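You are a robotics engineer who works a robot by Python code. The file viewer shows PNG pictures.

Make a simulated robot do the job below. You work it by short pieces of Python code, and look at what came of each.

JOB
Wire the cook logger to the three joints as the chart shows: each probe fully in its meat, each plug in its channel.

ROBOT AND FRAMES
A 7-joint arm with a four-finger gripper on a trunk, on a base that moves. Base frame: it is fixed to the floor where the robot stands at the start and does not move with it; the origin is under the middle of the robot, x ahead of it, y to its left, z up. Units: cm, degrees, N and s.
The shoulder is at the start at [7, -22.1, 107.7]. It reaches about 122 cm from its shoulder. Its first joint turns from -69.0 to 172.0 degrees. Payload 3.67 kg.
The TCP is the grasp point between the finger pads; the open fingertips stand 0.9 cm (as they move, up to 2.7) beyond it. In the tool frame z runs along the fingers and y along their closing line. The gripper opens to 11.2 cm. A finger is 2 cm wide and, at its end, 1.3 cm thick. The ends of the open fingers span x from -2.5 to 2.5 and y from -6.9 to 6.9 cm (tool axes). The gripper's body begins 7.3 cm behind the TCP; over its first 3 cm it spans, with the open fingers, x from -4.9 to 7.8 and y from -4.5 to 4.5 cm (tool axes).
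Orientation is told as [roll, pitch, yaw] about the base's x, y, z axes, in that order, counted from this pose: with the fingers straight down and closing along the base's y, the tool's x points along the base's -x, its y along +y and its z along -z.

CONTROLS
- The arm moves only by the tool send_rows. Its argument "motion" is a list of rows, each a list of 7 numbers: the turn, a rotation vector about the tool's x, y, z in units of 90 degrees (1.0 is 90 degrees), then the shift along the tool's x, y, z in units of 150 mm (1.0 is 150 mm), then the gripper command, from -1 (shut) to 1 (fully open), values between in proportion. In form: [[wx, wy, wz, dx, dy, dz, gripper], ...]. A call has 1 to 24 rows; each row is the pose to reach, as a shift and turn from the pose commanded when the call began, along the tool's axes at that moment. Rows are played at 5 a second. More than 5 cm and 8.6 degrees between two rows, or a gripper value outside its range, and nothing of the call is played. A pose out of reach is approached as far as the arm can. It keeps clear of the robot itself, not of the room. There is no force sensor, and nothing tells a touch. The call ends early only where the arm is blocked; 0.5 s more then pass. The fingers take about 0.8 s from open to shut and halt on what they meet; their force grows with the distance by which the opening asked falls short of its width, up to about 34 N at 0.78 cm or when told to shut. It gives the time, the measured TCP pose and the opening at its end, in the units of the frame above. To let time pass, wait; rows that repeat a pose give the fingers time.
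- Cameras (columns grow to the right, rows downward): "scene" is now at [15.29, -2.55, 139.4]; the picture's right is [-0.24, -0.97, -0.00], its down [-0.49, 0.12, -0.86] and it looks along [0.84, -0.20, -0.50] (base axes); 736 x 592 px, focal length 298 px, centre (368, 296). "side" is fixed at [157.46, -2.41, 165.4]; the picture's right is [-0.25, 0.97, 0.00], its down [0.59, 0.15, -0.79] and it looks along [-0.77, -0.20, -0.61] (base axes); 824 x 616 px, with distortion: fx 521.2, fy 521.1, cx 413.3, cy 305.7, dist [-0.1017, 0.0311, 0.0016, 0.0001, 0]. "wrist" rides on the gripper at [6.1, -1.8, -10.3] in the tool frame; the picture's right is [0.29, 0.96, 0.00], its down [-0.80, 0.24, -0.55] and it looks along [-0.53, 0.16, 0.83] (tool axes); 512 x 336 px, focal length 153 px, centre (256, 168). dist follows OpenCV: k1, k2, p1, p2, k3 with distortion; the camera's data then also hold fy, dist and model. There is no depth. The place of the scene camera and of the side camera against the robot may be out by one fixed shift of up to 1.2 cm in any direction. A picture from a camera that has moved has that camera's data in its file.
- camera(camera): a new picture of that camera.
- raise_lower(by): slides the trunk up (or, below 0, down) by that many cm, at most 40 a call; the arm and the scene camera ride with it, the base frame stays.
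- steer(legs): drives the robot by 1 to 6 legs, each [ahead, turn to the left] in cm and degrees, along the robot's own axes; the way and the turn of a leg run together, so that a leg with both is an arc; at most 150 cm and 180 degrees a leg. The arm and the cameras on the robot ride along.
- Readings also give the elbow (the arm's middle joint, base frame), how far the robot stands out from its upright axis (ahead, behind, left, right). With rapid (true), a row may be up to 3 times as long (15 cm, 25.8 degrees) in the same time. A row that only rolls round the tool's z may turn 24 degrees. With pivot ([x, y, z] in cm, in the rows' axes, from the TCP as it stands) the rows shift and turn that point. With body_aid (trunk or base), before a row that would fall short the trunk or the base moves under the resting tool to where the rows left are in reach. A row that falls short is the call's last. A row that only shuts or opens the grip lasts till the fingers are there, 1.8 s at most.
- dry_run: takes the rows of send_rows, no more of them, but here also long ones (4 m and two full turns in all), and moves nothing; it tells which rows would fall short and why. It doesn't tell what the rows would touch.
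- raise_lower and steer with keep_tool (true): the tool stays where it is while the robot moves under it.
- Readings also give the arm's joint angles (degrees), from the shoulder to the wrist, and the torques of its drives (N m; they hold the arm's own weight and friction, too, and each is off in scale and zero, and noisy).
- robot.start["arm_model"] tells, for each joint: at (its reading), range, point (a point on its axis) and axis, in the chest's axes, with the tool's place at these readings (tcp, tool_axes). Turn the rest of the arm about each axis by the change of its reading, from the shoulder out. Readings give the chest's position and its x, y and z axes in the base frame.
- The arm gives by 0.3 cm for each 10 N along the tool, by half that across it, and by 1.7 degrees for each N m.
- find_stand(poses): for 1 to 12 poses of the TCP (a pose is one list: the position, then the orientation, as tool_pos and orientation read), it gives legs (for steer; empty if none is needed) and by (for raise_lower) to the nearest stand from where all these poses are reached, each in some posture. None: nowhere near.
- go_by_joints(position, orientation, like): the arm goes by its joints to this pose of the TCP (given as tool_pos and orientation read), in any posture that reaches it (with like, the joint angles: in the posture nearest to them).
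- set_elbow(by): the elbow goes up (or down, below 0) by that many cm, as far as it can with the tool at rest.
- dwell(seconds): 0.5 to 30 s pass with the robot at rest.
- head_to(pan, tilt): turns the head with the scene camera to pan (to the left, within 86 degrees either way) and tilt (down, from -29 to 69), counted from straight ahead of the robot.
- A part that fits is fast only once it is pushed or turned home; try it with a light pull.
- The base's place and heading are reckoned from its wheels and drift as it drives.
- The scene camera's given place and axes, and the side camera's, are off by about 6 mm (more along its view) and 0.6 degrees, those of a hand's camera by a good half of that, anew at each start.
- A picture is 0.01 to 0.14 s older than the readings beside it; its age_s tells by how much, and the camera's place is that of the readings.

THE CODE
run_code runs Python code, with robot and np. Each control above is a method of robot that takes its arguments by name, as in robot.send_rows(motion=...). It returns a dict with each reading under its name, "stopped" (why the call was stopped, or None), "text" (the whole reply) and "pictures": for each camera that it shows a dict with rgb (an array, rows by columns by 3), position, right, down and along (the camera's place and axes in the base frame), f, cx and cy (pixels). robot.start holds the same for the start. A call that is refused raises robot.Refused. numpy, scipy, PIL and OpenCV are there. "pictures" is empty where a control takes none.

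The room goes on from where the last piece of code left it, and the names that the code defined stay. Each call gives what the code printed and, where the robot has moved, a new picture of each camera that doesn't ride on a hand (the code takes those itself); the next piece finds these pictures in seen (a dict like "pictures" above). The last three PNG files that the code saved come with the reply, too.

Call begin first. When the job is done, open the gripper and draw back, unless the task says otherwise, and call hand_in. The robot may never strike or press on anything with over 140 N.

Request:
begin()

```text
The code runs in /workdir/runs/start0.
time_s: 0.0
tool_pos: [42.74, -59.67, 118.86]
orientation: [0.0, -0.2, 0.0]
grip_width: 11.21
joint angles: [169.6, -3.6, -53.9, 112.7, 11.7, -64.4, -58.4]
joint torques: [19.06, -13.13, -2.85, -16.4, -0.1, 0.04, -0.06]
elbow: [18.15, -21.84, 158.55]
trunk travel left (down, up): [-52.5, 31.5]
robot x, y, heading: [0.06, -0.07, -0.2]
stands out: [49.0, 28.0, 30.0, 67.5]
chest position: [0.01, -0.03, 107.82]
chest axes: [[1.0, 0.0, -0.0001], [0.0, 1.0, 0.0004], [0.0001, -0.0004, 1.0]]
head pan, tilt: [-13.7, 30.3]
at 0 s; pictures: scene, side
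```

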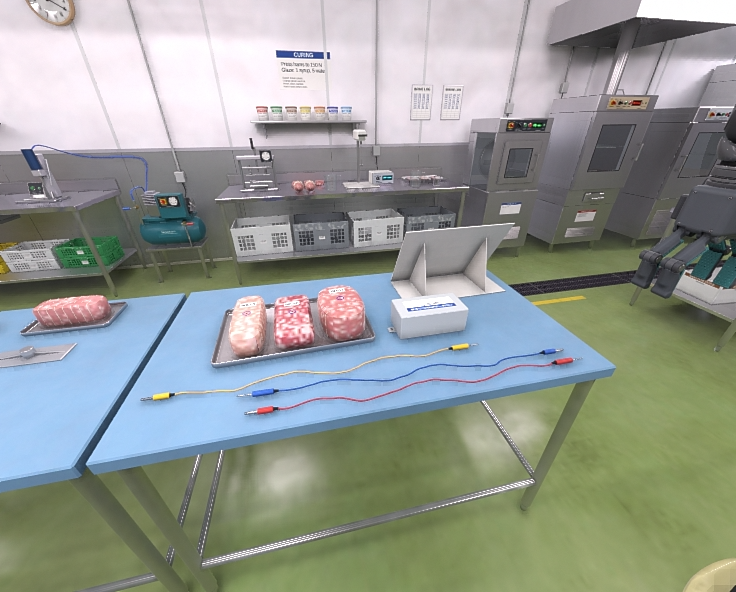

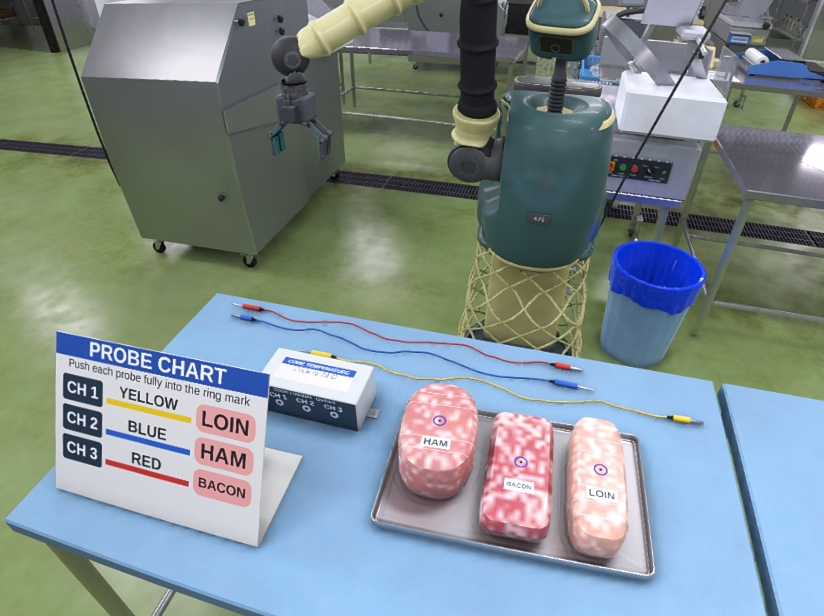

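```python
import numpy as np, cv2
from PIL import Image
s=robot.start
print({k:(v if k not in('pictures','text') else None) for k,v in s.items()})
for c,p in s['pictures'].items():
    print(c,{k:v for k,v in p.items() if k!='rgb'})
def crop(p,x0,y0,x1,y1,k,name):
    im=p['rgb'] if isinstance(p,dict) else p
    im=im[y0:y1,x0:x1]
    Image.fromarray(cv2.resize(im,None,fx=k,fy=k,interpolation=cv2.INTER_CUBIC)).save(name)
crop(s['pictures']['side'],210,280,460,450,5,'a.png')
crop(s['pictures']['side'],460,330,730,450,5,'b.png')
crop(s['pictures']['scene'],120,260,620,440,3,'c.png')
```

```text
{'stopped': None, 'text': None, 'time_s': 0.0, 'tool_pos': [42.74, -59.67, 118.86], 'orientation': [0.0, -0.2, 0.0], 'grip_width': 11.21, 'joint angles': [169.6, -3.6, -53.9, 112.7, 11.7, -64.4, -58.4], 'joint torques': [19.06, -13.13, -2.85, -16.4, -0.1, 0.04, -0.06], 'elbow': [18.15, -21.84, 158.55], 'trunk travel left (down, up)': [-52.5, 31.5], 'robot x, y, heading': [0.06, -0.07, -0.2], 'stands out': [49.0, 28.0, 30.0, 67.5], 'chest position': [0.01, -0.03, 107.82], 'chest axes': [[1.0, 0.0, -0.0001], [0.0, 1.0, 0.0004], [0.0001, -0.0004, 1.0]], 'head pan, tilt': [-13.7, 30.3], 'pictures': None, 'arm_model': {'at': [169.6, -3.6, -53.95, 112.71, 11.74, -64.44, -58.43], 'range': [[-66.0, 170.0], [-23.0, 147.0], [-147.0, 147.0], [2.0, 144.0], [-164.0, 164.0], [-115.0, 115.0], [-172.0, 172.0]], 'point': [[6.99, -13.57, 0.01], [6.99, -22.1, 0.02], [9.8, -21.12, 15.33], [18.51, -21.76, 50.86], [27.21, -34.5, 47.48], [42.64, -59.59, 33.43], [42.65, -59.59, 27.93]], 'axis': [[0.0, -1.0, 0.0004], [0.9836, -0.0001, -0.1805], [0.1801, 0.0633, 0.9816], [0.7885, 0.5873, -0.1825], [0.4729, -0.7688, -0.4305], [-0.852, -0.5235, -0.0011], [0.0015, -0.0003, -1.0]], 'slides': [False, False, False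, False, False, False, False], 'tcp': [42.68, -59.6, 11.28], 'tool_axes': [[-1.0, 0.0001, -0.0015], [0.0001, 1.0, -0.0003], [0.0015, -0.0003, -1.0]]}}
scene {'position': array([ 15.29,  -2.55, 139.4 ]), 'right': array([-2.365e-01, -9.716e-01, -4.000e-04]), 'down': array([-0.4905,  0.1197, -0.8632]), 'along': array([ 0.8387, -0.204 , -0.5049]), 'f': 298.0, 'cx': 368.0, 'cy': 296.0, 'age_s': 0.1}
wrist {'position': array([ 36.45, -61.47, 129.19]), 'right': array([-0.289 ,  0.9573,  0.0015]), 'down': array([0.7966, 0.2397, 0.5549]), 'along': array([ 0.5308,  0.1616, -0.8319]), 'f': 152.8, 'cx': 256.0, 'cy': 168.0, 'age_s': 0.114}
side {'position': array([157.46,  -2.41, 165.4 ]), 'right': array([-0.2526,  0.9676,  0.    ]), 'down': array([ 0.5904,  0.1541, -0.7922]), 'along': array([-0.7665, -0.2001, -0.6102]), 'f': 521.2, 'cx': 413.3, 'cy': 305.7, 'fy': 521.1, 'dist': array([-1.017e-01,  3.110e-02,  1.600e-03,  1.000e-04,  0.000e+00]), 'model': 'radial', 'age_s': 0.109}
at 0 s; pictures: a.png, b.png, c.png
```

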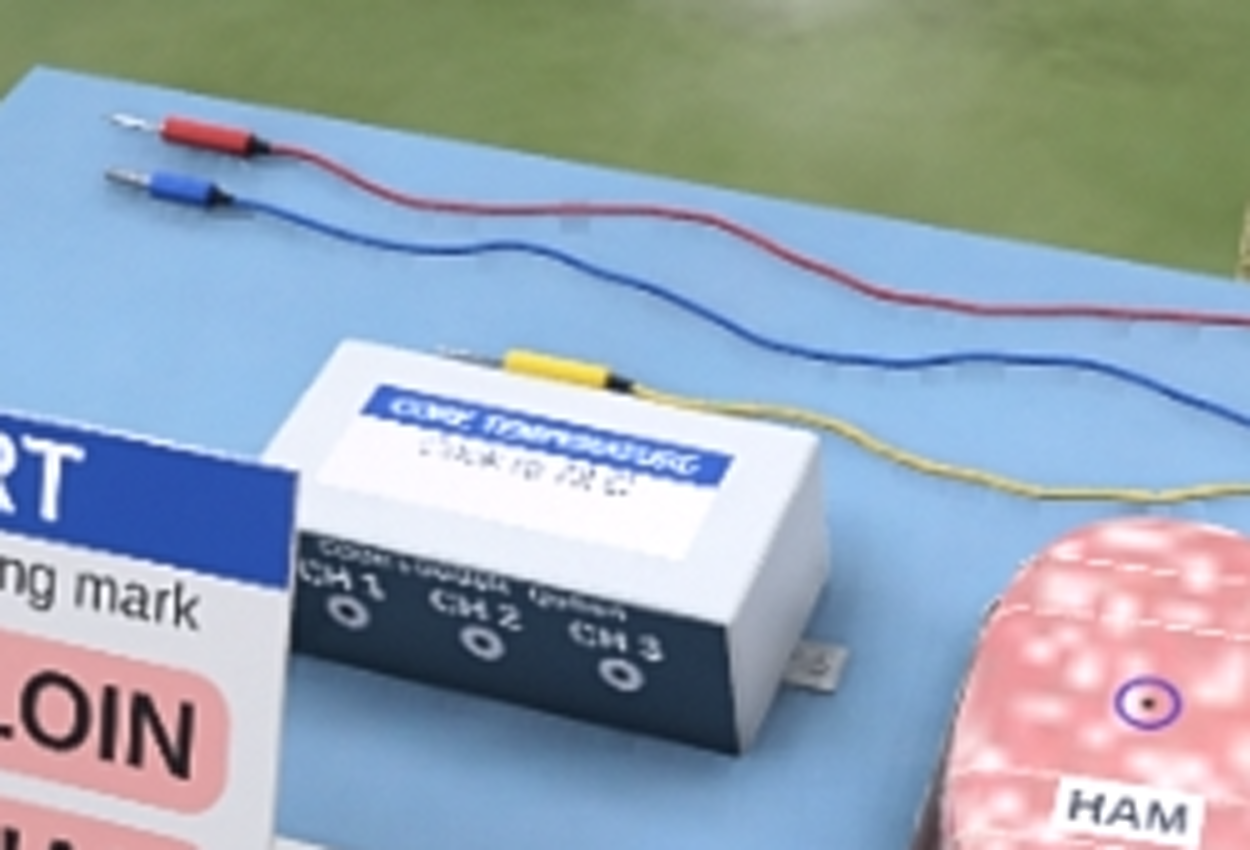

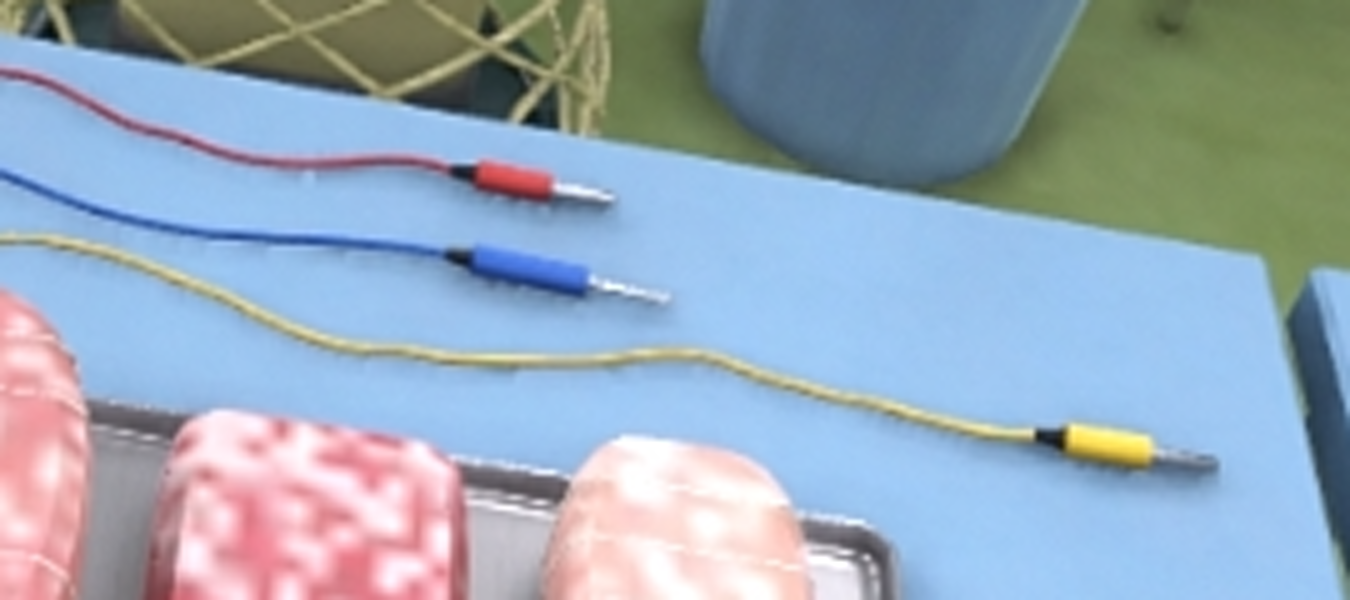

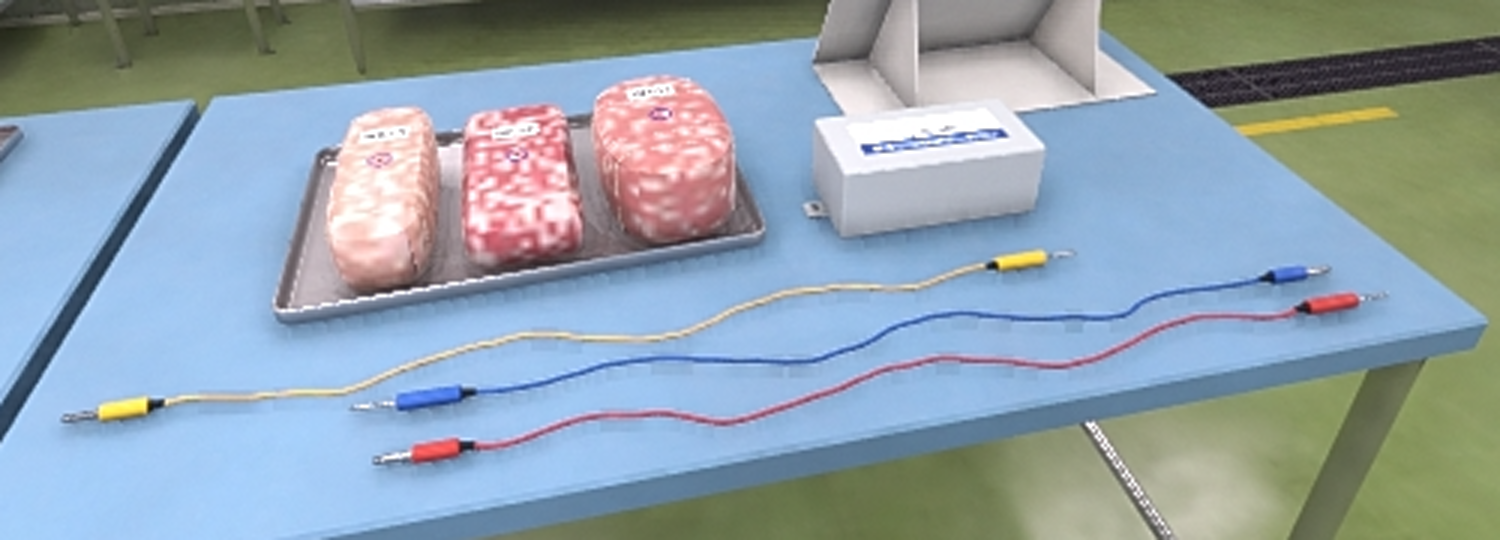

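```python
from scipy.spatial.transform import Rotation as Rot
np.set_printoptions(precision=2,suppress=True,linewidth=160)
def ray(p,u,v):
    if 'dist' in p and p['dist'] is not None:
        K=np.array([[p['f'],0,p['cx']],[0,p.get('fy',p['f']),p['cy']],[0,0,1]])
        x,y=cv2.undistortPoints(np.array([[[u,v]]],float),K,np.array(p['dist']))[0,0]
    else:
        x,y=(u-p['cx'])/p['f'],(v-p['cy'])/p['f']
    d=np.array(p['along'])+x*np.array(p['right'])+y*np.array(p['down'])
    return np.array(p['position'],float),d/np.linalg.norm(d)
def proj(p,P):
    P=np.atleast_2d(P)-p['position']
    c=np.stack([P@p['right'],P@p['down'],P@p['along']],1)
    if 'dist' in p and p['dist'] is not None:
        K=np.array([[p['f'],0,p['cx']],[0,p.get('fy',p['f']),p['cy']],[0,0,1]])
        return cv2.projectPoints(c,np.zeros(3),np.zeros(3),K,np.array(p['dist']))[0][:,0].squeeze()
    return np.stack([p['cx']+p['f']*c[:,0]/c[:,2],p['cy']+p['f']*c[:,1]/c[:,2]],1).squeeze()
def tri(obs):
    A=np.zeros((3,3));b=np.zeros(3);rs=[]
    for p,u,v in obs:
        o,d=ray(p,u,v);M=np.eye(3)-np.outer(d,d);A+=M;b+=M@o;rs.append((o,M))
    X=np.linalg.solve(A,b)
    return X,np.array([np.linalg.norm(M@(X-o)) for o,M in rs])
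def onz(p,u,v,z):
    o,d=ray(p,u,v);return o+d*(z-o[2])/d[2]
S0=s['pictures']['scene'];D0=s['pictures']['side']
def cc(x,y): return (S0,120+x/3,260+y/3)
def aa(x,y): return (D0,210+x/5,280+y/5)
def bb(x,y): return (D0,460+x/5,330+y/5)
pts={'red probe':(cc(1333,303),aa(207,136)),'blue plug':(cc(1288,274),aa(182,188)),'yel probe':(cc(1021,261),aa(557,369)),
'red plug':(cc(435,451),bb(513,181)),'blue probe':(cc(430,398),bb(530,271)),'yel plug':(cc(124,409),bb(1108,446)),
'ham':(cc(660,114),aa(1148,703)),'bacon':(cc(516,154),(D0,521,462)),'loin':(cc(379,160),(D0,600.5,469.5)),
'tab corner':(cc(1487,320),aa(38,66)),'tab corner2':((S0,87,466),bb(1260,257)),
'log top near right':(cc(1045,147),aa(343,341)),'log top near left':(cc(843,174),aa(818,433)),'log top far left':(cc(814,119),aa(727,625)),
'chart top l':((S0,405,231),(D0,269,374)),'chart top r':((S0,514,223),(D0,57,332)),'chart base':((S0,403,298),(D0,303,456)),'chartfront':((S0,391,281),(D0,258,546))}
for k,o in pts.items(): print(k,*tri(o))
```

```text
red probe [ 63.55 -71.24  81.39] [0.16 0.16]
blue plug [ 67.98 -70.21  81.45] [0.23 0.23]
yel probe [ 75.82 -45.87  81.56] [0.31 0.31]
red plug [65.74  9.45 81.77] [0.24 0.24]
blue probe [71.35 10.28 81.7 ] [0.11 0.11]
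yel plug [75.95 34.43 81.82] [0.04 0.04]
ham [ 96.25 -13.28  91.22] [0.17 0.17]
bacon [98.51  2.16 87.09] [0.05 0.05]
loin [98.06 15.7  88.75] [0.02 0.02]
tab corner [ 59.08 -84.57  80.38] [0.17 0.17]
tab corner2 [61.35 43.53 80.72] [0.11 0.11]
log top near right [ 83.92 -51.73  89.07] [0.29 0.29]
log top near left [ 84.08 -29.75  89.15] [0.4 0.4]
log top far left [ 94.9  -30.04  89.08] [0.26 0.26]
chart top l [107.79 -38.3  107.66] [0.4 0.4]
chart top r [108.15 -80.86 107.27] [0.27 0.27]
chart base [104.59 -37.76  82.98] [0.14 0.14]
chartfront [122.38 -38.69  80.93] [0.03 0.03]
at 0 s; pictures: none, as the robot has not moved
```

```python
R0=np.diag([-1.,1,-1])
def o2R(o): return Rot.from_euler('xyz',o,degrees=True).as_matrix()@R0
def R2o(R): return Rot.from_matrix(R@R0.T).as_euler('xyz',degrees=True)
class St: pass
st=St(); st.r=s; st.g=1.0
st.p=np.array(s['tool_pos']); st.R=o2R(s['orientation'])   # commanded pose (tracked)
def upd(r,show=True):
    st.r=r
    if show: print('t',r['time_s'],'pos',r['tool_pos'],'ori',r['orientation'],'w',r['grip_width'],'J',r['joint angles'],'stop',r['stopped'])
    return r
def meas(): return np.array(st.r['tool_pos']),o2R(st.r['orientation'])
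def sync(): st.p,st.R=meas()
def cam(c='wrist',name=None,k=1):
    r=robot.camera(camera=c); st.r=r
    p=r['pictures'][c]; p['tp']=np.array(r['tool_pos']); p['tR']=o2R(r['orientation'])
    if name: Image.fromarray(cv2.resize(p['rgb'],None,fx=k,fy=k,interpolation=cv2.INTER_CUBIC)).save(name)
    return p
def mkrows(wps,g,step=3.0,astep=6.0,p0=None,Rs=None):
    p0=st.p if p0 is None else p0; Rs=st.R if Rs is None else Rs
    out=[];pa,Ra=p0,Rs
    for pb,Rb in wps:
        pb=np.array(pb,float)
        rv=Rot.from_matrix(Ra.T@Rb).as_rotvec()
        n=max(1,int(np.ceil(max(np.linalg.norm(pb-pa)/step,np.degrees(np.linalg.norm(rv))/astep)-1e-9)))
        for i in range(1,n+1):
            out.append((pa+(pb-pa)*i/n,Ra@Rot.from_rotvec(rv*i/n).as_matrix()))
        pa,Ra=pb,Rb
    return out
def rel(poses,g,p0,Rs):
    return [list(map(float,np.r_[np.degrees(Rot.from_matrix(Rs.T@R).as_rotvec())/90,Rs.T@(p-p0)/15,g])) for p,R in poses]
def path(wps,g=None,step=3.0,astep=6.0,show=True,**kw):
    if g is not None: st.g=g
    ps=mkrows(wps,st.g,step,astep)
    while ps:
        ch,ps=ps[:20],ps[20:]
        r=robot.send_rows(motion=rel(ch,st.g,st.p,st.R),**kw); st.r=r
        st.p,st.R=ch[-1]
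        mp,mR=meas()
        e=np.linalg.norm(mp-st.p);ea=np.degrees(Rot.from_matrix(mR.T@st.R).magnitude())
        if r['stopped'] or e>1.5 or ea>4:
            print('!! off',e,ea,r['text']); sync(); upd(r); return False
    upd(r,show); return True
def go(p=None,o=None,**kw):
    p=st.p if p is None else p
    R=st.R if o is None else (o2R(o) if np.shape(o)==(3,) else o)
    return path([(p,R)],**kw)
def grip(g,n=2):
    st.g=g
    return upd(robot.send_rows(motion=[[0,0,0,0,0,0,g]]*n))
def dry(wps):
    ps=mkrows(wps,st.g,1e3,60)
    return robot.dry_run(motion=rel(ps,st.g,st.p,st.R))['text']
w=cam('wrist','a.png',2)
sd=cam('side'); crop(sd,240,20,360,180,6,'b.png')
print(st.r['text'])
print(robot.find_stand(poses=[[101,-47,85,0,0,180],[101,-35,85,0,0,180],[98,16,92,0,-60,0],[76,34,82,0,0,90],[64,-71,82,0,0,-90]])['text'])
```

```text
Traceback (most recent call last):
  File "code3", line 54, in <module>
    w=cam('wrist','a.png',2)
  File "code3", line 16, in cam
    p=r['pictures'][c]; p['tp']=np.array(r['tool_pos']); p['tR']=o2R(r['orientation'])
                                         ~^^^^^^^^^^^^
KeyError: 'tool_pos'
at 0 s; pictures: none, as the robot has not moved
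```

```python
print(st.r['text'], st.r.keys())
st.r=s
def cam(c='wrist',name=None,k=1):
    r=robot.camera(camera=c)
    p=r['pictures'][c]; p['tp'],p['tR']=meas()
    if name: Image.fromarray(cv2.resize(p['rgb'],None,fx=k,fy=k,interpolation=cv2.INTER_CUBIC)).save(name)
    return p
w=cam('wrist','a.png',2)
sd=cam('side'); crop(sd,240,20,360,180,6,'b.png')
print(robot.find_stand(poses=[[101,-47,85,0,0,180],[101,-35,85,0,0,180],[98,16,92,0,-60,0],[76,34,82,0,0,90],[64,-71,82,0,0,-90]])['text'])
```

```text
taken dict_keys(['stopped', 'text', 'taken', 'pictures'])
legs: [[0.0, 18.4], [23.72, 0.0], [0.0, -18.4]]
by: 0.0
at 0 s; pictures: scene, side, a.png, b.png
```

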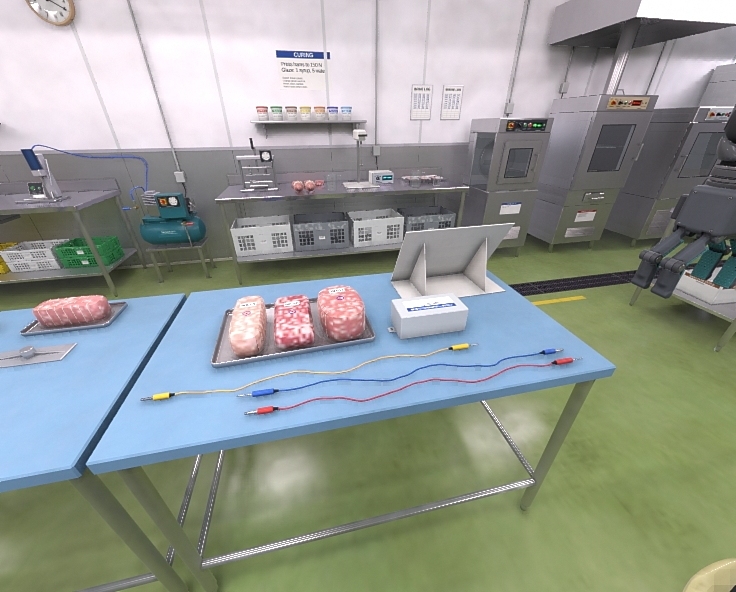

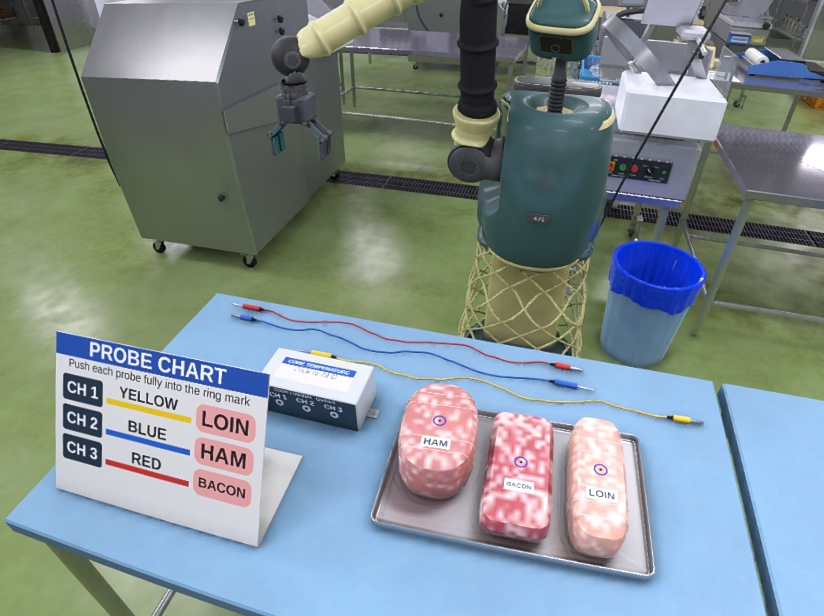

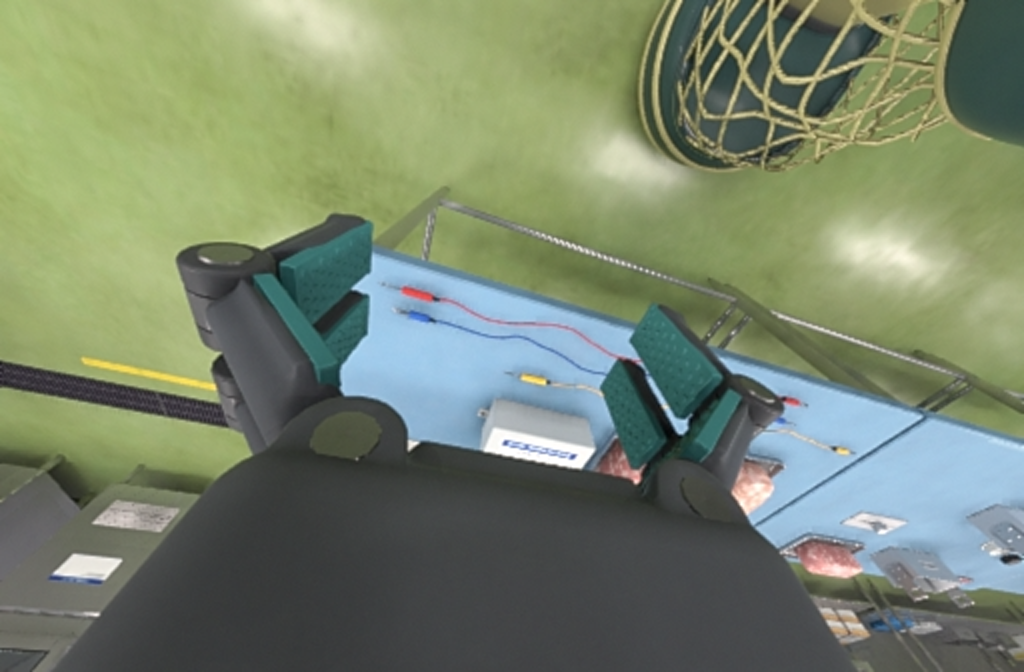

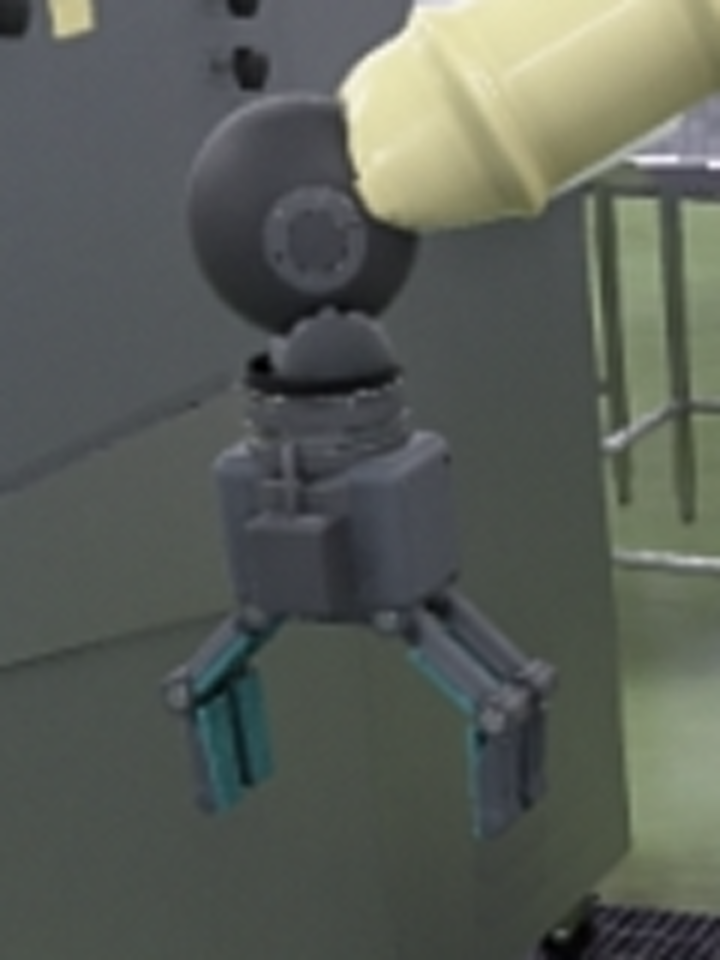

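```python
poses=[[102,-47,86,0,0,0],[102,-35,86,0,0,0],[102,-47,115,0,0,0],[98,16,92,0,-50,0],[98,16,108,0,-50,0],[96,-13,95,0,-50,0],[76,34,83,0,0,-90],[66,9,83,0,0,-90],[68,-70,83,0,0,90],[64,-70,84,0,40,90],[76,-45,84,0,40,90],[71,9,84,0,40,-90]]
print(robot.find_stand(poses=poses)['text'])
AM=s['arm_model']
def fk(q):
    T=np.eye(4);pts=[]
    for i in range(7):
        pts.append((T@np.r_[AM['point'][i],1])[:3])
        a=np.array(AM['axis'][i]);a=a/np.linalg.norm(a);R=Rot.from_rotvec(a*np.radians(q[i]-AM['at'][i])).as_matrix();p=np.array(AM['point'][i])
        M=np.eye(4);M[:3,:3]=R;M[:3,3]=p-R@p;T=T@M
    return (T@np.r_[AM['tcp'],1])[:3],T[:3,:3]@np.array(AM['tool_axes']).T,np.array(pts)
from scipy.optimize import least_squares
rng_=np.array(AM['range'])
def ik(p,R,chest,q0,reg=0.01):
    def f(q):
        a,b,_=fk(q)
        return np.r_[a+chest-p,np.degrees(Rot.from_matrix(b.T@R).as_rotvec())*0.5,reg*(q-q0)*0.1]
    r=least_squares(f,np.clip(q0,rng_[:,0]+3.1,rng_[:,1]-3.1),bounds=(rng_[:,0]+3,rng_[:,1]-3))
    return r.x,np.linalg.norm(r.fun[:6])
q0=np.array(s['joint angles'])
for chest in ([20,0,107.8],[20,7,115]):
  print(chest)
  for P in poses:
    q,e=ik(np.array(P[:3]),o2R(P[3:]),np.array(chest),q0);print(P,q.round(),round(e,2),(fk(q)[2][3]+chest).round())
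```

```text
legs: [[15.0, 0.0], [0.0, 15.0]]
by: 0.0
[20, 0, 107.8]
[102, -47, 86, 0, 0, 0] [126.  -1. -30.  84.  32. -51. -40.] 0.0 [ 71. -23. 136.]
[102, -35, 86, 0, 0, 0] [128. -10. -27.  90.  36. -49. -35.] 0.0 [ 69. -15. 137.]
[102, -47, 115, 0, 0, 0] [140.  -4. -37.  74.  26. -76. -36.] 0.0 [ 63. -21. 146.]
[98, 16, 92, 0, -50, 0] [143. -20.  30. 106.  68.  31. -43.] 0.0 [ 58.  -3. 144.]
[98, 16, 108, 0, -50, 0] [158. -20.  29. 104. 103.  21. -76.] 0.0 [ 48.  -3. 152.]
[96, -13, 95, 0, -50, 0] [150.  -2.  10. 125.  22.  26. -16.] 0.0 [ 56. -19. 151.]
[76, 34, 83, 0, 0, -90] [129. -20.  51.  92. -40. -47. 168.] 0.0 [ 66.  -2. 136.]
[66, 9, 83, 0, 0, -90] [153. -20.  34. 129.   1. -18. 127.] 0.0 [ 51.  -2. 150.]
[68, -70, 83, 0, 0, 90] [ 160.   38.  -38.  110.  -28.  -33. -116.] 0.0 [ 43. -56. 144.]
[64, -70, 84, 0, 40, 90] [127.  -0. -51. 128. -20.  11. -98.] 0.0 [ 70. -25. 137.]
[76, -45, 84, 0, 40, 90] [135. -20. -25. 128. -44. -13. -51.] 0.0 [ 64.  -6. 140.]
[71, 9, 84, 0, 40, -90] [147. -20.  13. 132.  99. -46.  20.] 0.0 [ 56.  -4. 147.]
[20, 7, 115]
[102, -47, 86, 0, 0, 0] [120.   6. -30.  79.  32. -48. -43.] 0.0 [ 73. -22. 138.]
[102, -35, 86, 0, 0, 0] [122.  -3. -27.  86.  35. -45. -39.] 0.0 [ 73. -14. 140.]
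[102, -47, 115, 0, 0, 0] [136.   2. -38.  74.  26. -70. -39.] 0.0 [ 65. -19. 150.]
[98, 16, 92, 0, -50, 0] [138. -20.  23. 111.  48.  32. -24.] 0.0 [ 62.   4. 149.]
[98, 16, 108, 0, -50, 0] [155. -20.  23. 111.  70.  18. -44.] 0.0 [ 50.   4. 157.]
[96, -13, 95, 0, -50, 0] [142.   7.   7. 126.  13.  34. -17.] 0.0 [ 62. -21. 153.]
[76, 34, 83, 0, 0, -90] [126. -18.  44. 100. 135.  38. -11.] 0.0 [ 68.   4. 142.]
[66, 9, 83, 0, 0, -90] [144. -20.  25. 133.   2.  -7. 120.] 0.0 [ 58.   4. 152.]
[68, -70, 83, 0, 0, 90] [ 154.   47.  -37.  101.  -29.  -32. -120.] 0.0 [ 45. -55. 144.]
[64, -70, 84, 0, 40, 90] [118.   8. -51. 120. -19.  15. -98.] 0.0 [ 73. -25. 137.]
[76, -45, 84, 0, 40, 90] [120. -19. -36. 124. -12.  -1. -82.] 0.0 [ 71.   0. 138.]
[71, 9, 84, 0, 40, -90] [136. -18.   5. 132. 102. -49.   6.] 0.0 [ 64.   1. 148.]
at 0 s; pictures: scene, side
```

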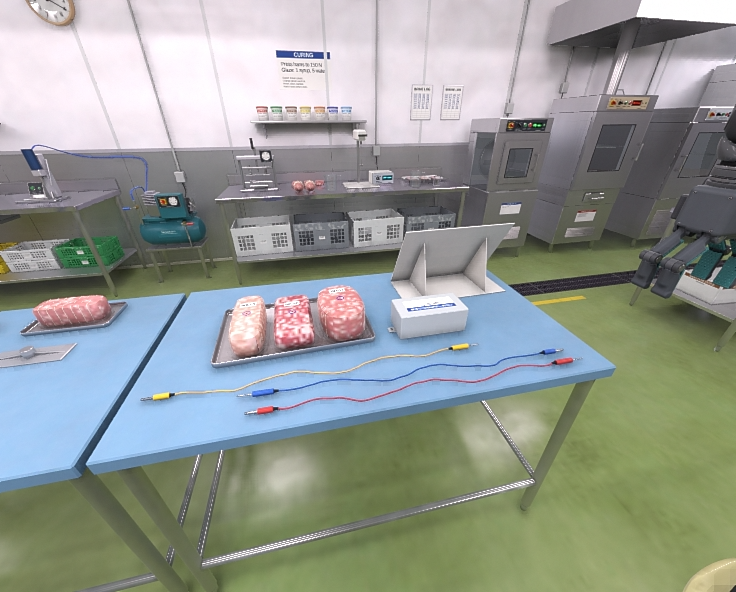

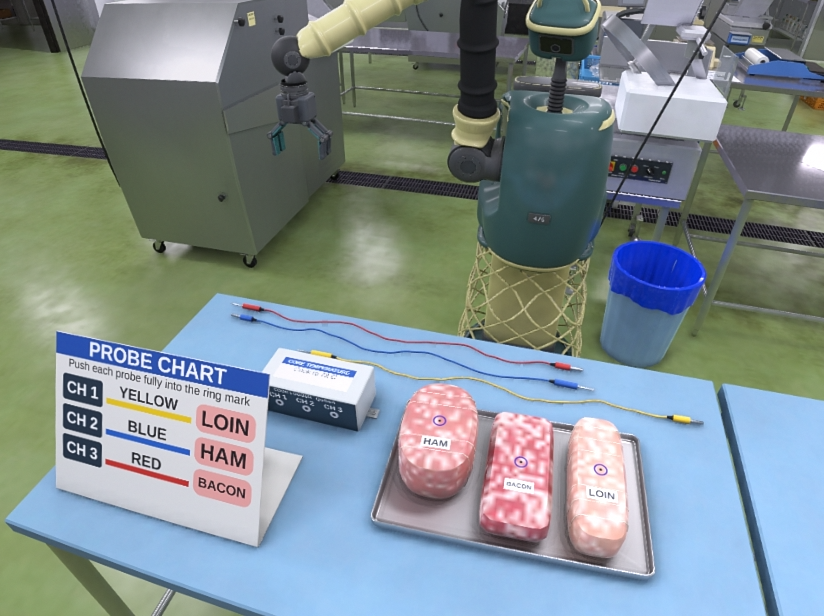

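```python
r=upd(robot.steer(legs=[[15,0],[0,15]]))
r=upd(robot.head_to(pan=-27,tilt=42)); print(r['text']); sync()
w=cam('wrist','a.png',2)
```

```text
t 2.3 pos [71.05, -46.75, 118.92] ori [0.1, 0.0, 15.1] w 11.21 J [169.6, -3.6, -53.9, 112.6, 11.7, -64.5, -58.4] stop None
t 3.5 pos [71.05, -46.7, 118.91] ori [0.1, -0.1, 15.0] w 11.21 J [169.6, -3.6, -53.9, 112.7, 11.7, -64.5, -58.4] stop None
time_s: 3.5
tool_pos: [71.05, -46.7, 118.91]
orientation: [0.1, -0.1, 15.0]
grip_width: 11.21
joint angles: [169.6, -3.6, -53.9, 112.7, 11.7, -64.5, -58.4]
joint torques: [18.05, -13.72, -3.98, -15.55, -0.08, 0.18, 0.14]
elbow: [37.87, -16.47, 158.47]
trunk travel left (down, up): [-52.5, 31.5]
robot x, y, heading: [14.23, 0.01, 14.7]
stands out: [49.1, 28.0, 30.0, 67.5]
chest position: [14.4, -0.09, 107.59]
chest axes: [[0.9663, 0.2575, -0.0002], [-0.2575, 0.9663, 0.0004], [0.0003, -0.0004, 1.0]]
head pan, tilt: [-27.1, 41.9]
at 3 s; pictures: scene, side, a.png
```

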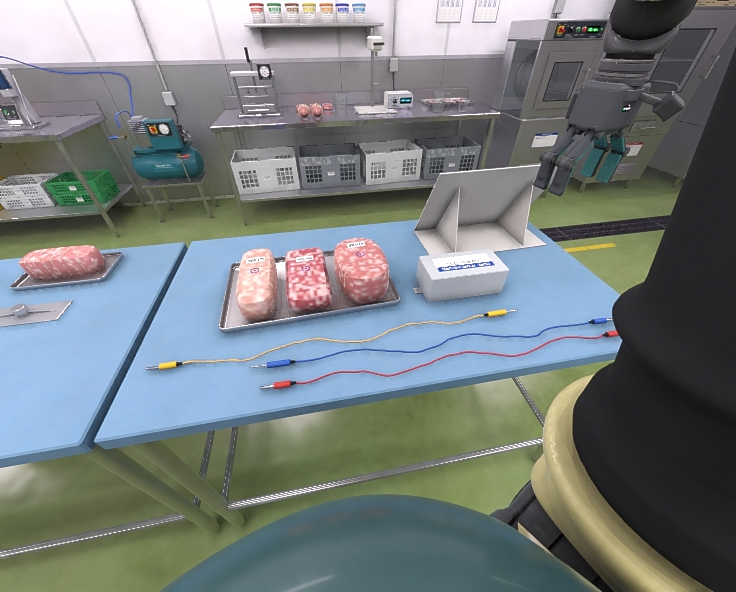

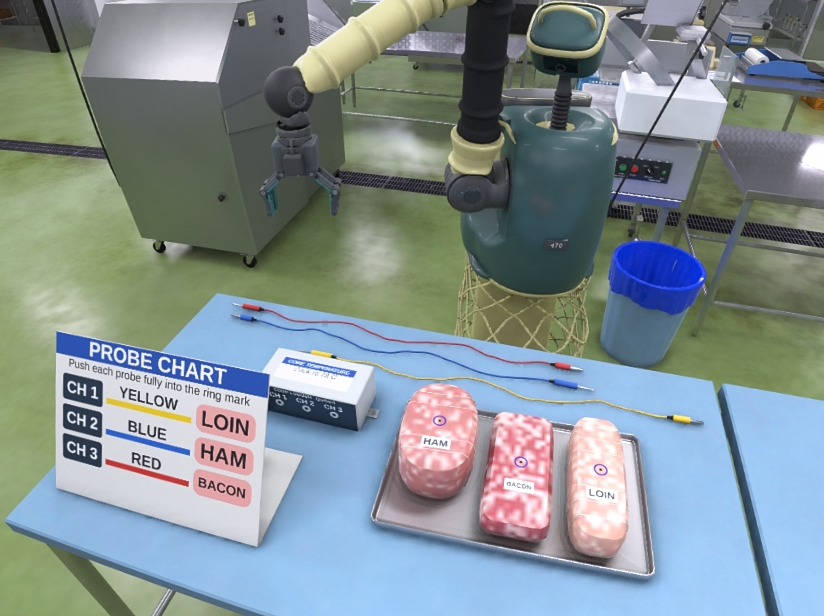

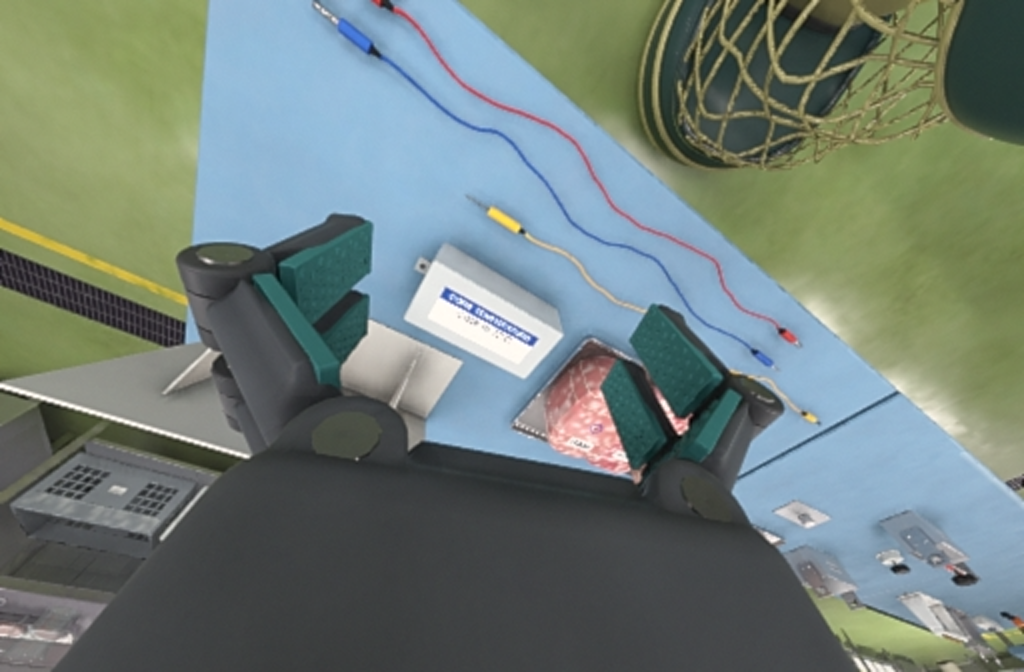

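```python
V=[]
def view(p,o,name=None,k=2,**kw):
    ok=go(p,o,**kw); upd(robot.dwell(seconds=0.5),False)
    w=cam('wrist',name,k); V.append(w); return w
def sheet(ws,name,cols=3,k=1):
    ims=[cv2.resize(w['rgb'] if isinstance(w,dict) else w,None,fx=k,fy=k,interpolation=cv2.INTER_CUBIC) for w in ws]
    while len(ims)%cols: ims.append(np.zeros_like(ims[0]))
    Image.fromarray(np.vstack([np.hstack(ims[i:i+cols]) for i in range(0,len(ims),cols)])).save(name)
go([85,-15,115],[0,0,0],step=4,astep=8)
for p,o in [([100,-10,102],[0,0,0]),([102,3,100],[0,0,0]),([100,14,100],[0,0,0]),([97,2,102],[0,-35,0]),([98,2,102],[0,0,60]),([98,0,102],[0,0,-60])]:
    view(p,o,step=4,astep=8)
sheet(V,'a.png',2,1.5)
```

```text
t 6.4 pos [84.72, -14.76, 114.87] ori [0.1, 0.2, 0.0] w 11.21 J [162.5, -14.9, -25.0, 107.5, 22.8, -64.2, -16.3] stop None
t 8.6 pos [100.24, -9.86, 101.85] ori [0.0, 0.1, 0.0] w 11.21 J [141.9, -10.5, -22.6, 90.2, 25.4, -58.9, -11.2] stop None
t 10.3 pos [102.21, 3.17, 99.96] ori [-0.4, 0.1, 0.1] w 11.21 J [138.6, -12.7, -12.6, 82.3, 20.3, -59.9, 3.0] stop None
t 12.0 pos [100.13, 14.19, 99.99] ori [-0.1, 0.1, -0.1] w 11.21 J [138.5, -12.9, -0.6, 78.6, 11.4, -60.0, 17.3] stop None
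t 14.0 pos [97.05, 1.7, 102.06] ori [0.0, -35.1, 0.2] w 11.21 J [154.4, -13.7, -3.6, 111.2, 9.8, -10.1, 12.4] stop None
t 16.7 pos [98.02, 1.99, 102.11] ori [-0.1, 0.1, 60.2] w 11.21 J [144.3, 6.6, 10.3, 89.5, -13.8, -56.7, -33.0] stop None
t 20.7 pos [98.03, 0.01, 101.88] ori [0.2, 0.0, -60.2] w 11.21 J [144.3, -12.8, -13.2, 90.5, 21.6, -57.6, 59.7] stop None
at 21 s; pictures: scene, side, a.png
```

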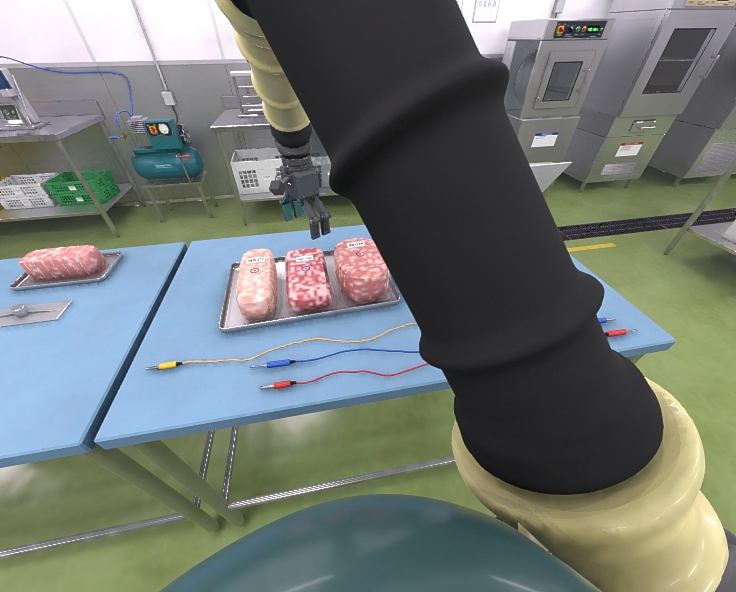

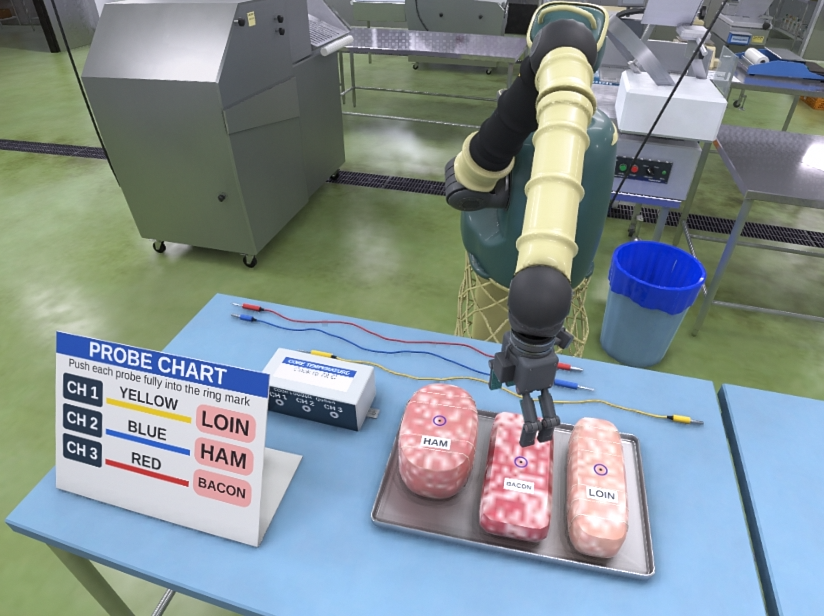

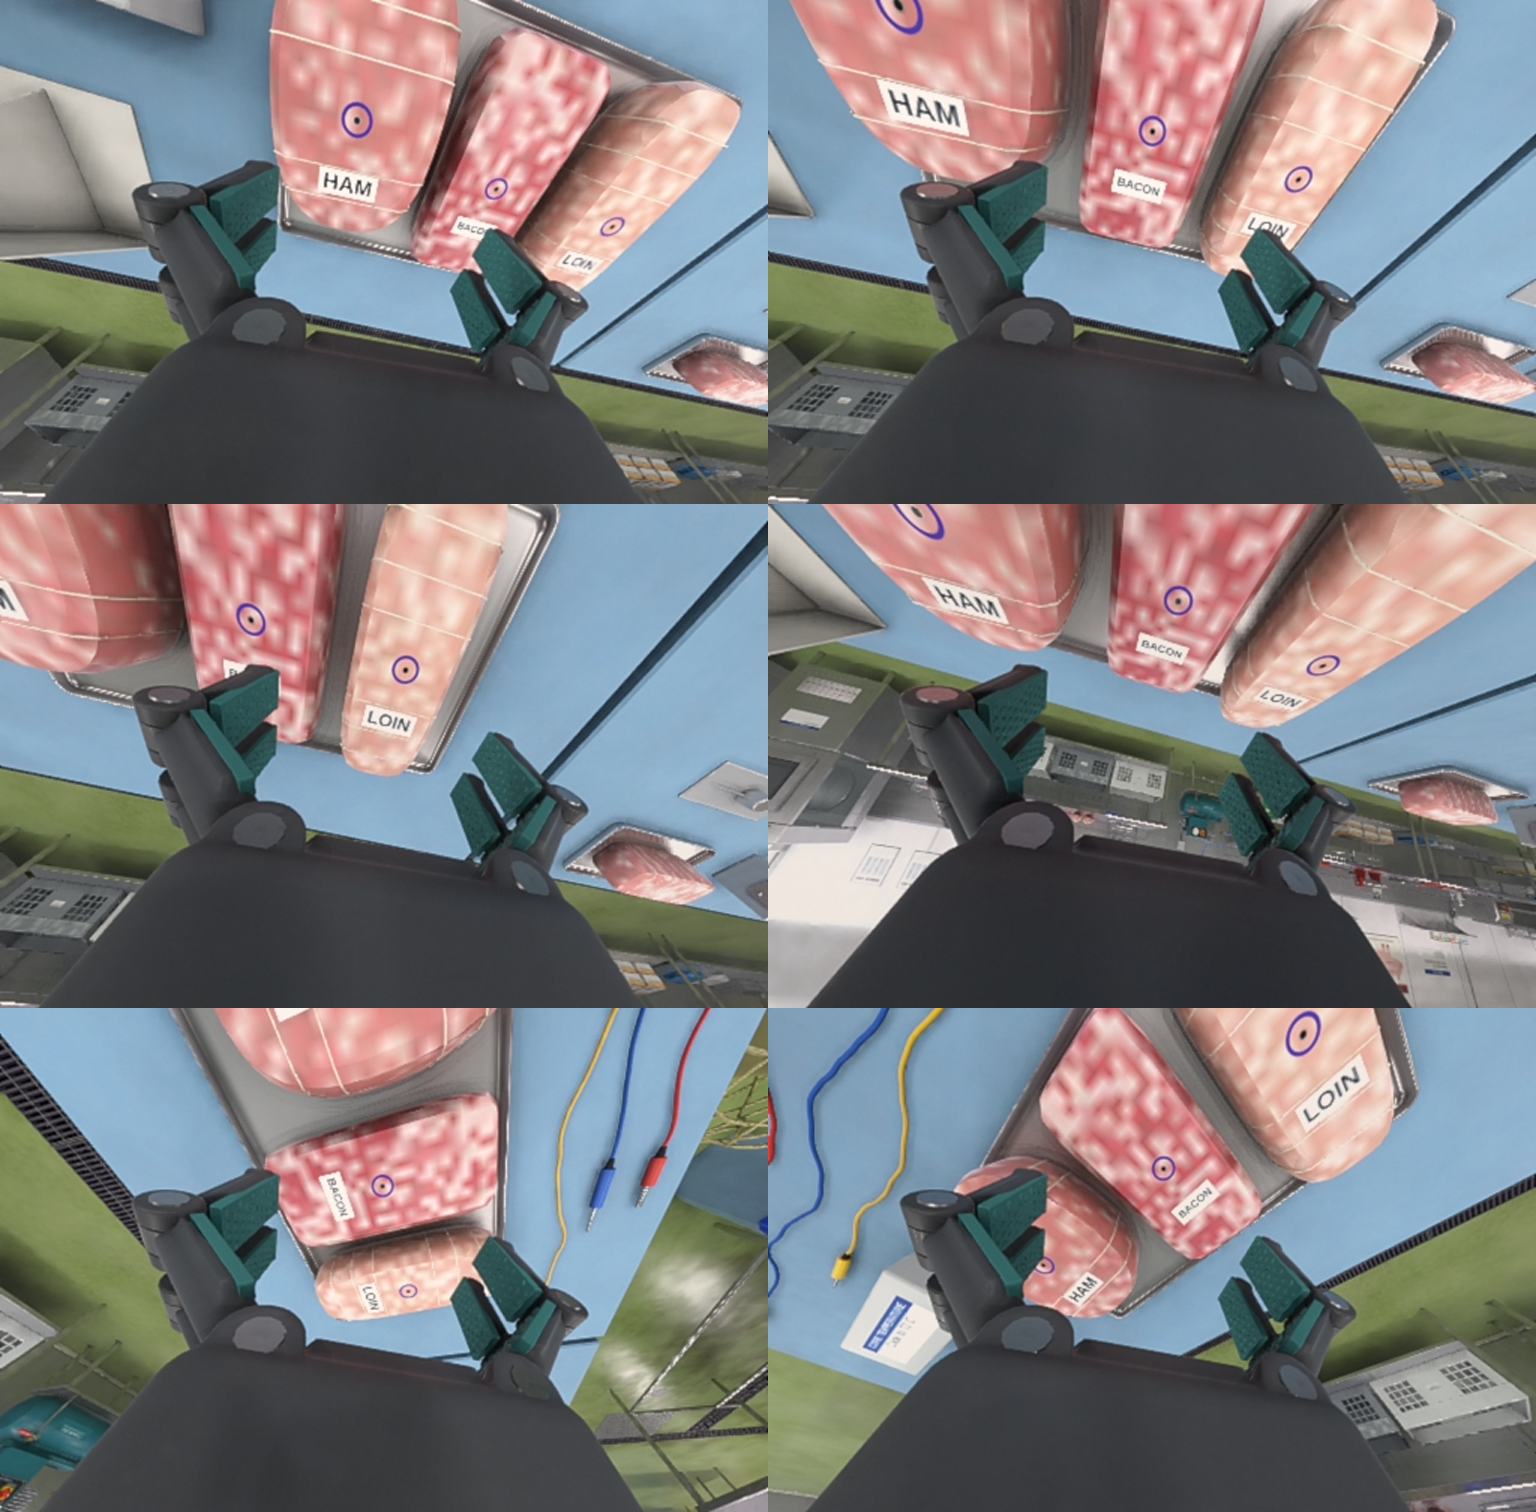

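```python
for p,o in [([96,-6,102],[0,0,-100]),([98,-13,100],[0,0,-40]),([98,-12,99],[0,-45,0]),([99,2,96],[0,-45,0]),([99,15,97],[0,-45,0]),([96,12,101],[20,0,0]),([95,-4,104],[-20,10,20]),([97,8,103],[0,0,100]),([96,-12,101],[0,0,80])]:
    view(p,o,step=4,astep=8,show=False)
def darkdot(w,uv,rad=3):
    im=w['rgb'].astype(float); g=im[...,0]
    u,v=uv
    u0,v0=int(round(u)),int(round(v))
    if not(8<u0<im.shape[1]-8 and 8<v0<im.shape[0]-8): return None
    # find ring by blueness
    R=22
    x0,y0=max(0,u0-R),max(0,v0-R);sub=im[y0:v0+R,x0:u0+R]
    m=((sub[...,2]-sub[...,0]>5)&(sub[...,2]-sub[...,1]>40)).astype(np.uint8)
    if m.sum()<12: return None
    ys,xs=np.nonzero(m)
    (cx,cy),(a,b),an=cv2.fitEllipse(np.c_[xs,ys].astype(np.float32))
    cx+=x0;cy+=y0
    rad=max(2,min(a,b)*0.27)
    for _ in range(3):
        yy,xx=np.mgrid[:im.shape[0],:im.shape[1]]
        mk=(xx-cx)**2+(yy-cy)**2<=rad**2
        if not mk.any(): return None
        wt=np.clip(np.percentile(g[mk],85)-g,0,None)*mk
        wt=np.clip(wt-0.25*wt.max(),0,None)
        if wt.max()<20: return None
        cx,cy=(wt*xx).sum()/wt.sum(),(wt*yy).sum()/wt.sum()
    return np.array([cx,cy])
H0={'ham':np.array([96.25,-13.28,91.2]),'bacon':np.array([98.5,2.16,87.1]),'loin':np.array([98.06,15.7,88.75])}
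OBS=[];tiles=[]
for i,w in enumerate(V):
    for k,P in H0.items():
        uv=proj(w,P); d=darkdot(w,uv)
        if d is not None:
            OBS.append((i,k,d));print(i,k,uv,d)
            M=np.array([[5,0,80-5*d[0]],[0,5,80-5*d[1]]]);t=cv2.warpAffine(w['rgb'],M,(160,160),flags=cv2.INTER_CUBIC);cv2.circle(t,(80,80),1,(0,255,0),-1);cv2.putText(t,f'{i}{k}',(2,14),0,.5,(0,0,0));tiles.append(t)
sheet(tiles,'a.png',8)
```

```text
!! off 6.3327166366418135 42.09045729508533 time_s: 40.9
tool_pos: [95.98, 1.77, 103.5]
orientation: [-8.6, 8.8, 59.0]
grip_width: 11.21
joint angles: [110.0, 37.3, 80.9, 91.8, 98.6, 102.8, -172.4]
joint torques: [46.81, -4.94, 19.88, -4.42, -0.25, 0.5, 0.09]
elbow: [73.79, -36.87, 121.66]
out of reach, approached as far as the arm can: row 6 (row 6: joint 7 at its end (1 is at the shoulder); short by 0.8 cm and 5.0 degrees)
joints allow a turn about the tool's z of: [350.0, 0.0]
trunk travel left (down, up): [-52.5, 31.5]
robot x, y, heading: [14.23, 0.01, 14.7]
stands out: [86.4, 28.0, 30.0, 59.7]
chest position: [14.42, -0.12, 107.63]
chest axes: [[0.9663, 0.2573, -0.0005], [-0.2573, 0.9663, 0.0006], [0.0006, -0.0004, 1.0]]
head pan, tilt: [-27.1, 41.9]
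t 40.9 pos [95.98, 1.77, 103.5] ori [-8.6, 8.8, 59.0] w 11.21 J [110.0, 37.3, 80.9, 91.8, 98.6, 102.8, -172.4] stop None
!! off 13.563351355767498 22.948709930872635 time_s: 42.7
tool_pos: [95.92, 1.34, 103.45]
orientation: [-8.0, 8.5, 59.6]
grip_width: 11.21
joint angles: [98.3, 38.2, 97.7, 92.1, 90.2, 112.2, -172.3]
joint torques: [47.11, -2.55, 19.91, -3.06, -0.43, 0.52, -0.02]
elbow: [75.36, -37.03, 114.33]
out of reach, approached as far as the arm can: row 1 (row 1: joint 7 at its end (1 is at the shoulder); short by 3.1 cm and 5.0 degrees)
joints allow a turn about the tool's z of: [340.0, 0.0]
trunk travel left (down, up): [-52.5, 31.5]
robot x, y, heading: [14.23, 0.01, 14.7]
stands out: [86.3, 28.0, 30.0, 60.2]
chest position: [14.51, -0.05, 107.64]
chest axes: [[0.9663, 0.2575, -0.0002], [-0.2575, 0.9663, 0.0002], [0.0002, -0.0001, 1.0]]
head pan, tilt: [-27.1, 41.9]
t 42.7 pos [95.92, 1.34, 103.45] ori [-8.0, 8.5, 59.6] w 11.21 J [98.3, 38.2, 97.7, 92.1, 90.2, 112.2, -172.3] stop None
0 ham [238.07  82.78] [237.57  79.95]
0 bacon [328.5  126.12] [330.37 125.75]
1 ham [97.01 11.95] [86.5  3. ]
1 bacon [255.95  89.3 ] [255.89  87.29]
1 loin [350.43 118.79] [353.17 119.32]
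2 bacon [171.53  80.07] [166.83  76.92]
2 loin [270.84 110.72] [269.9  110.33]
3 bacon [274.89  61.64] [273.    64.51]
3 loin [369.79 102.61] [369.29 107.61]
4 bacon [253.5  116.06] [254.56 118.36]
5 bacon [266.92 107.9 ] [263.16 106.8 ]
5 loin [355.72  21.51] [356.29  17.31]
6 bacon [283.14  53.55] [275.94  53.66]
7 ham [247.67 114.81] [244.32 113.24]
7 bacon [364.88  74.66] [367.01  71.6 ]
8 ham [264.17  62.06] [261.82  71.33]
8 bacon [393.95  96.9 ] [395.7  103.47]
8 loin [487.15 140.6 ] [489.1  148.34]
9 bacon [278.2   68.38] [274.81  76.21]
9 loin [404.89 125.23] [403.11 134.95]
10 loin [284.18  70.21] [279.93  81.5 ]
11 bacon [143.53 111.7 ] [141.37 111.02]
12 ham [229.97 108.39] [227.28 105.51]
13 ham [235.16   8.93] [236.19   7.41]
14 ham [235.75  14.11] [237.4   10.16]
at 43 s; pictures: scene, side, a.png
```

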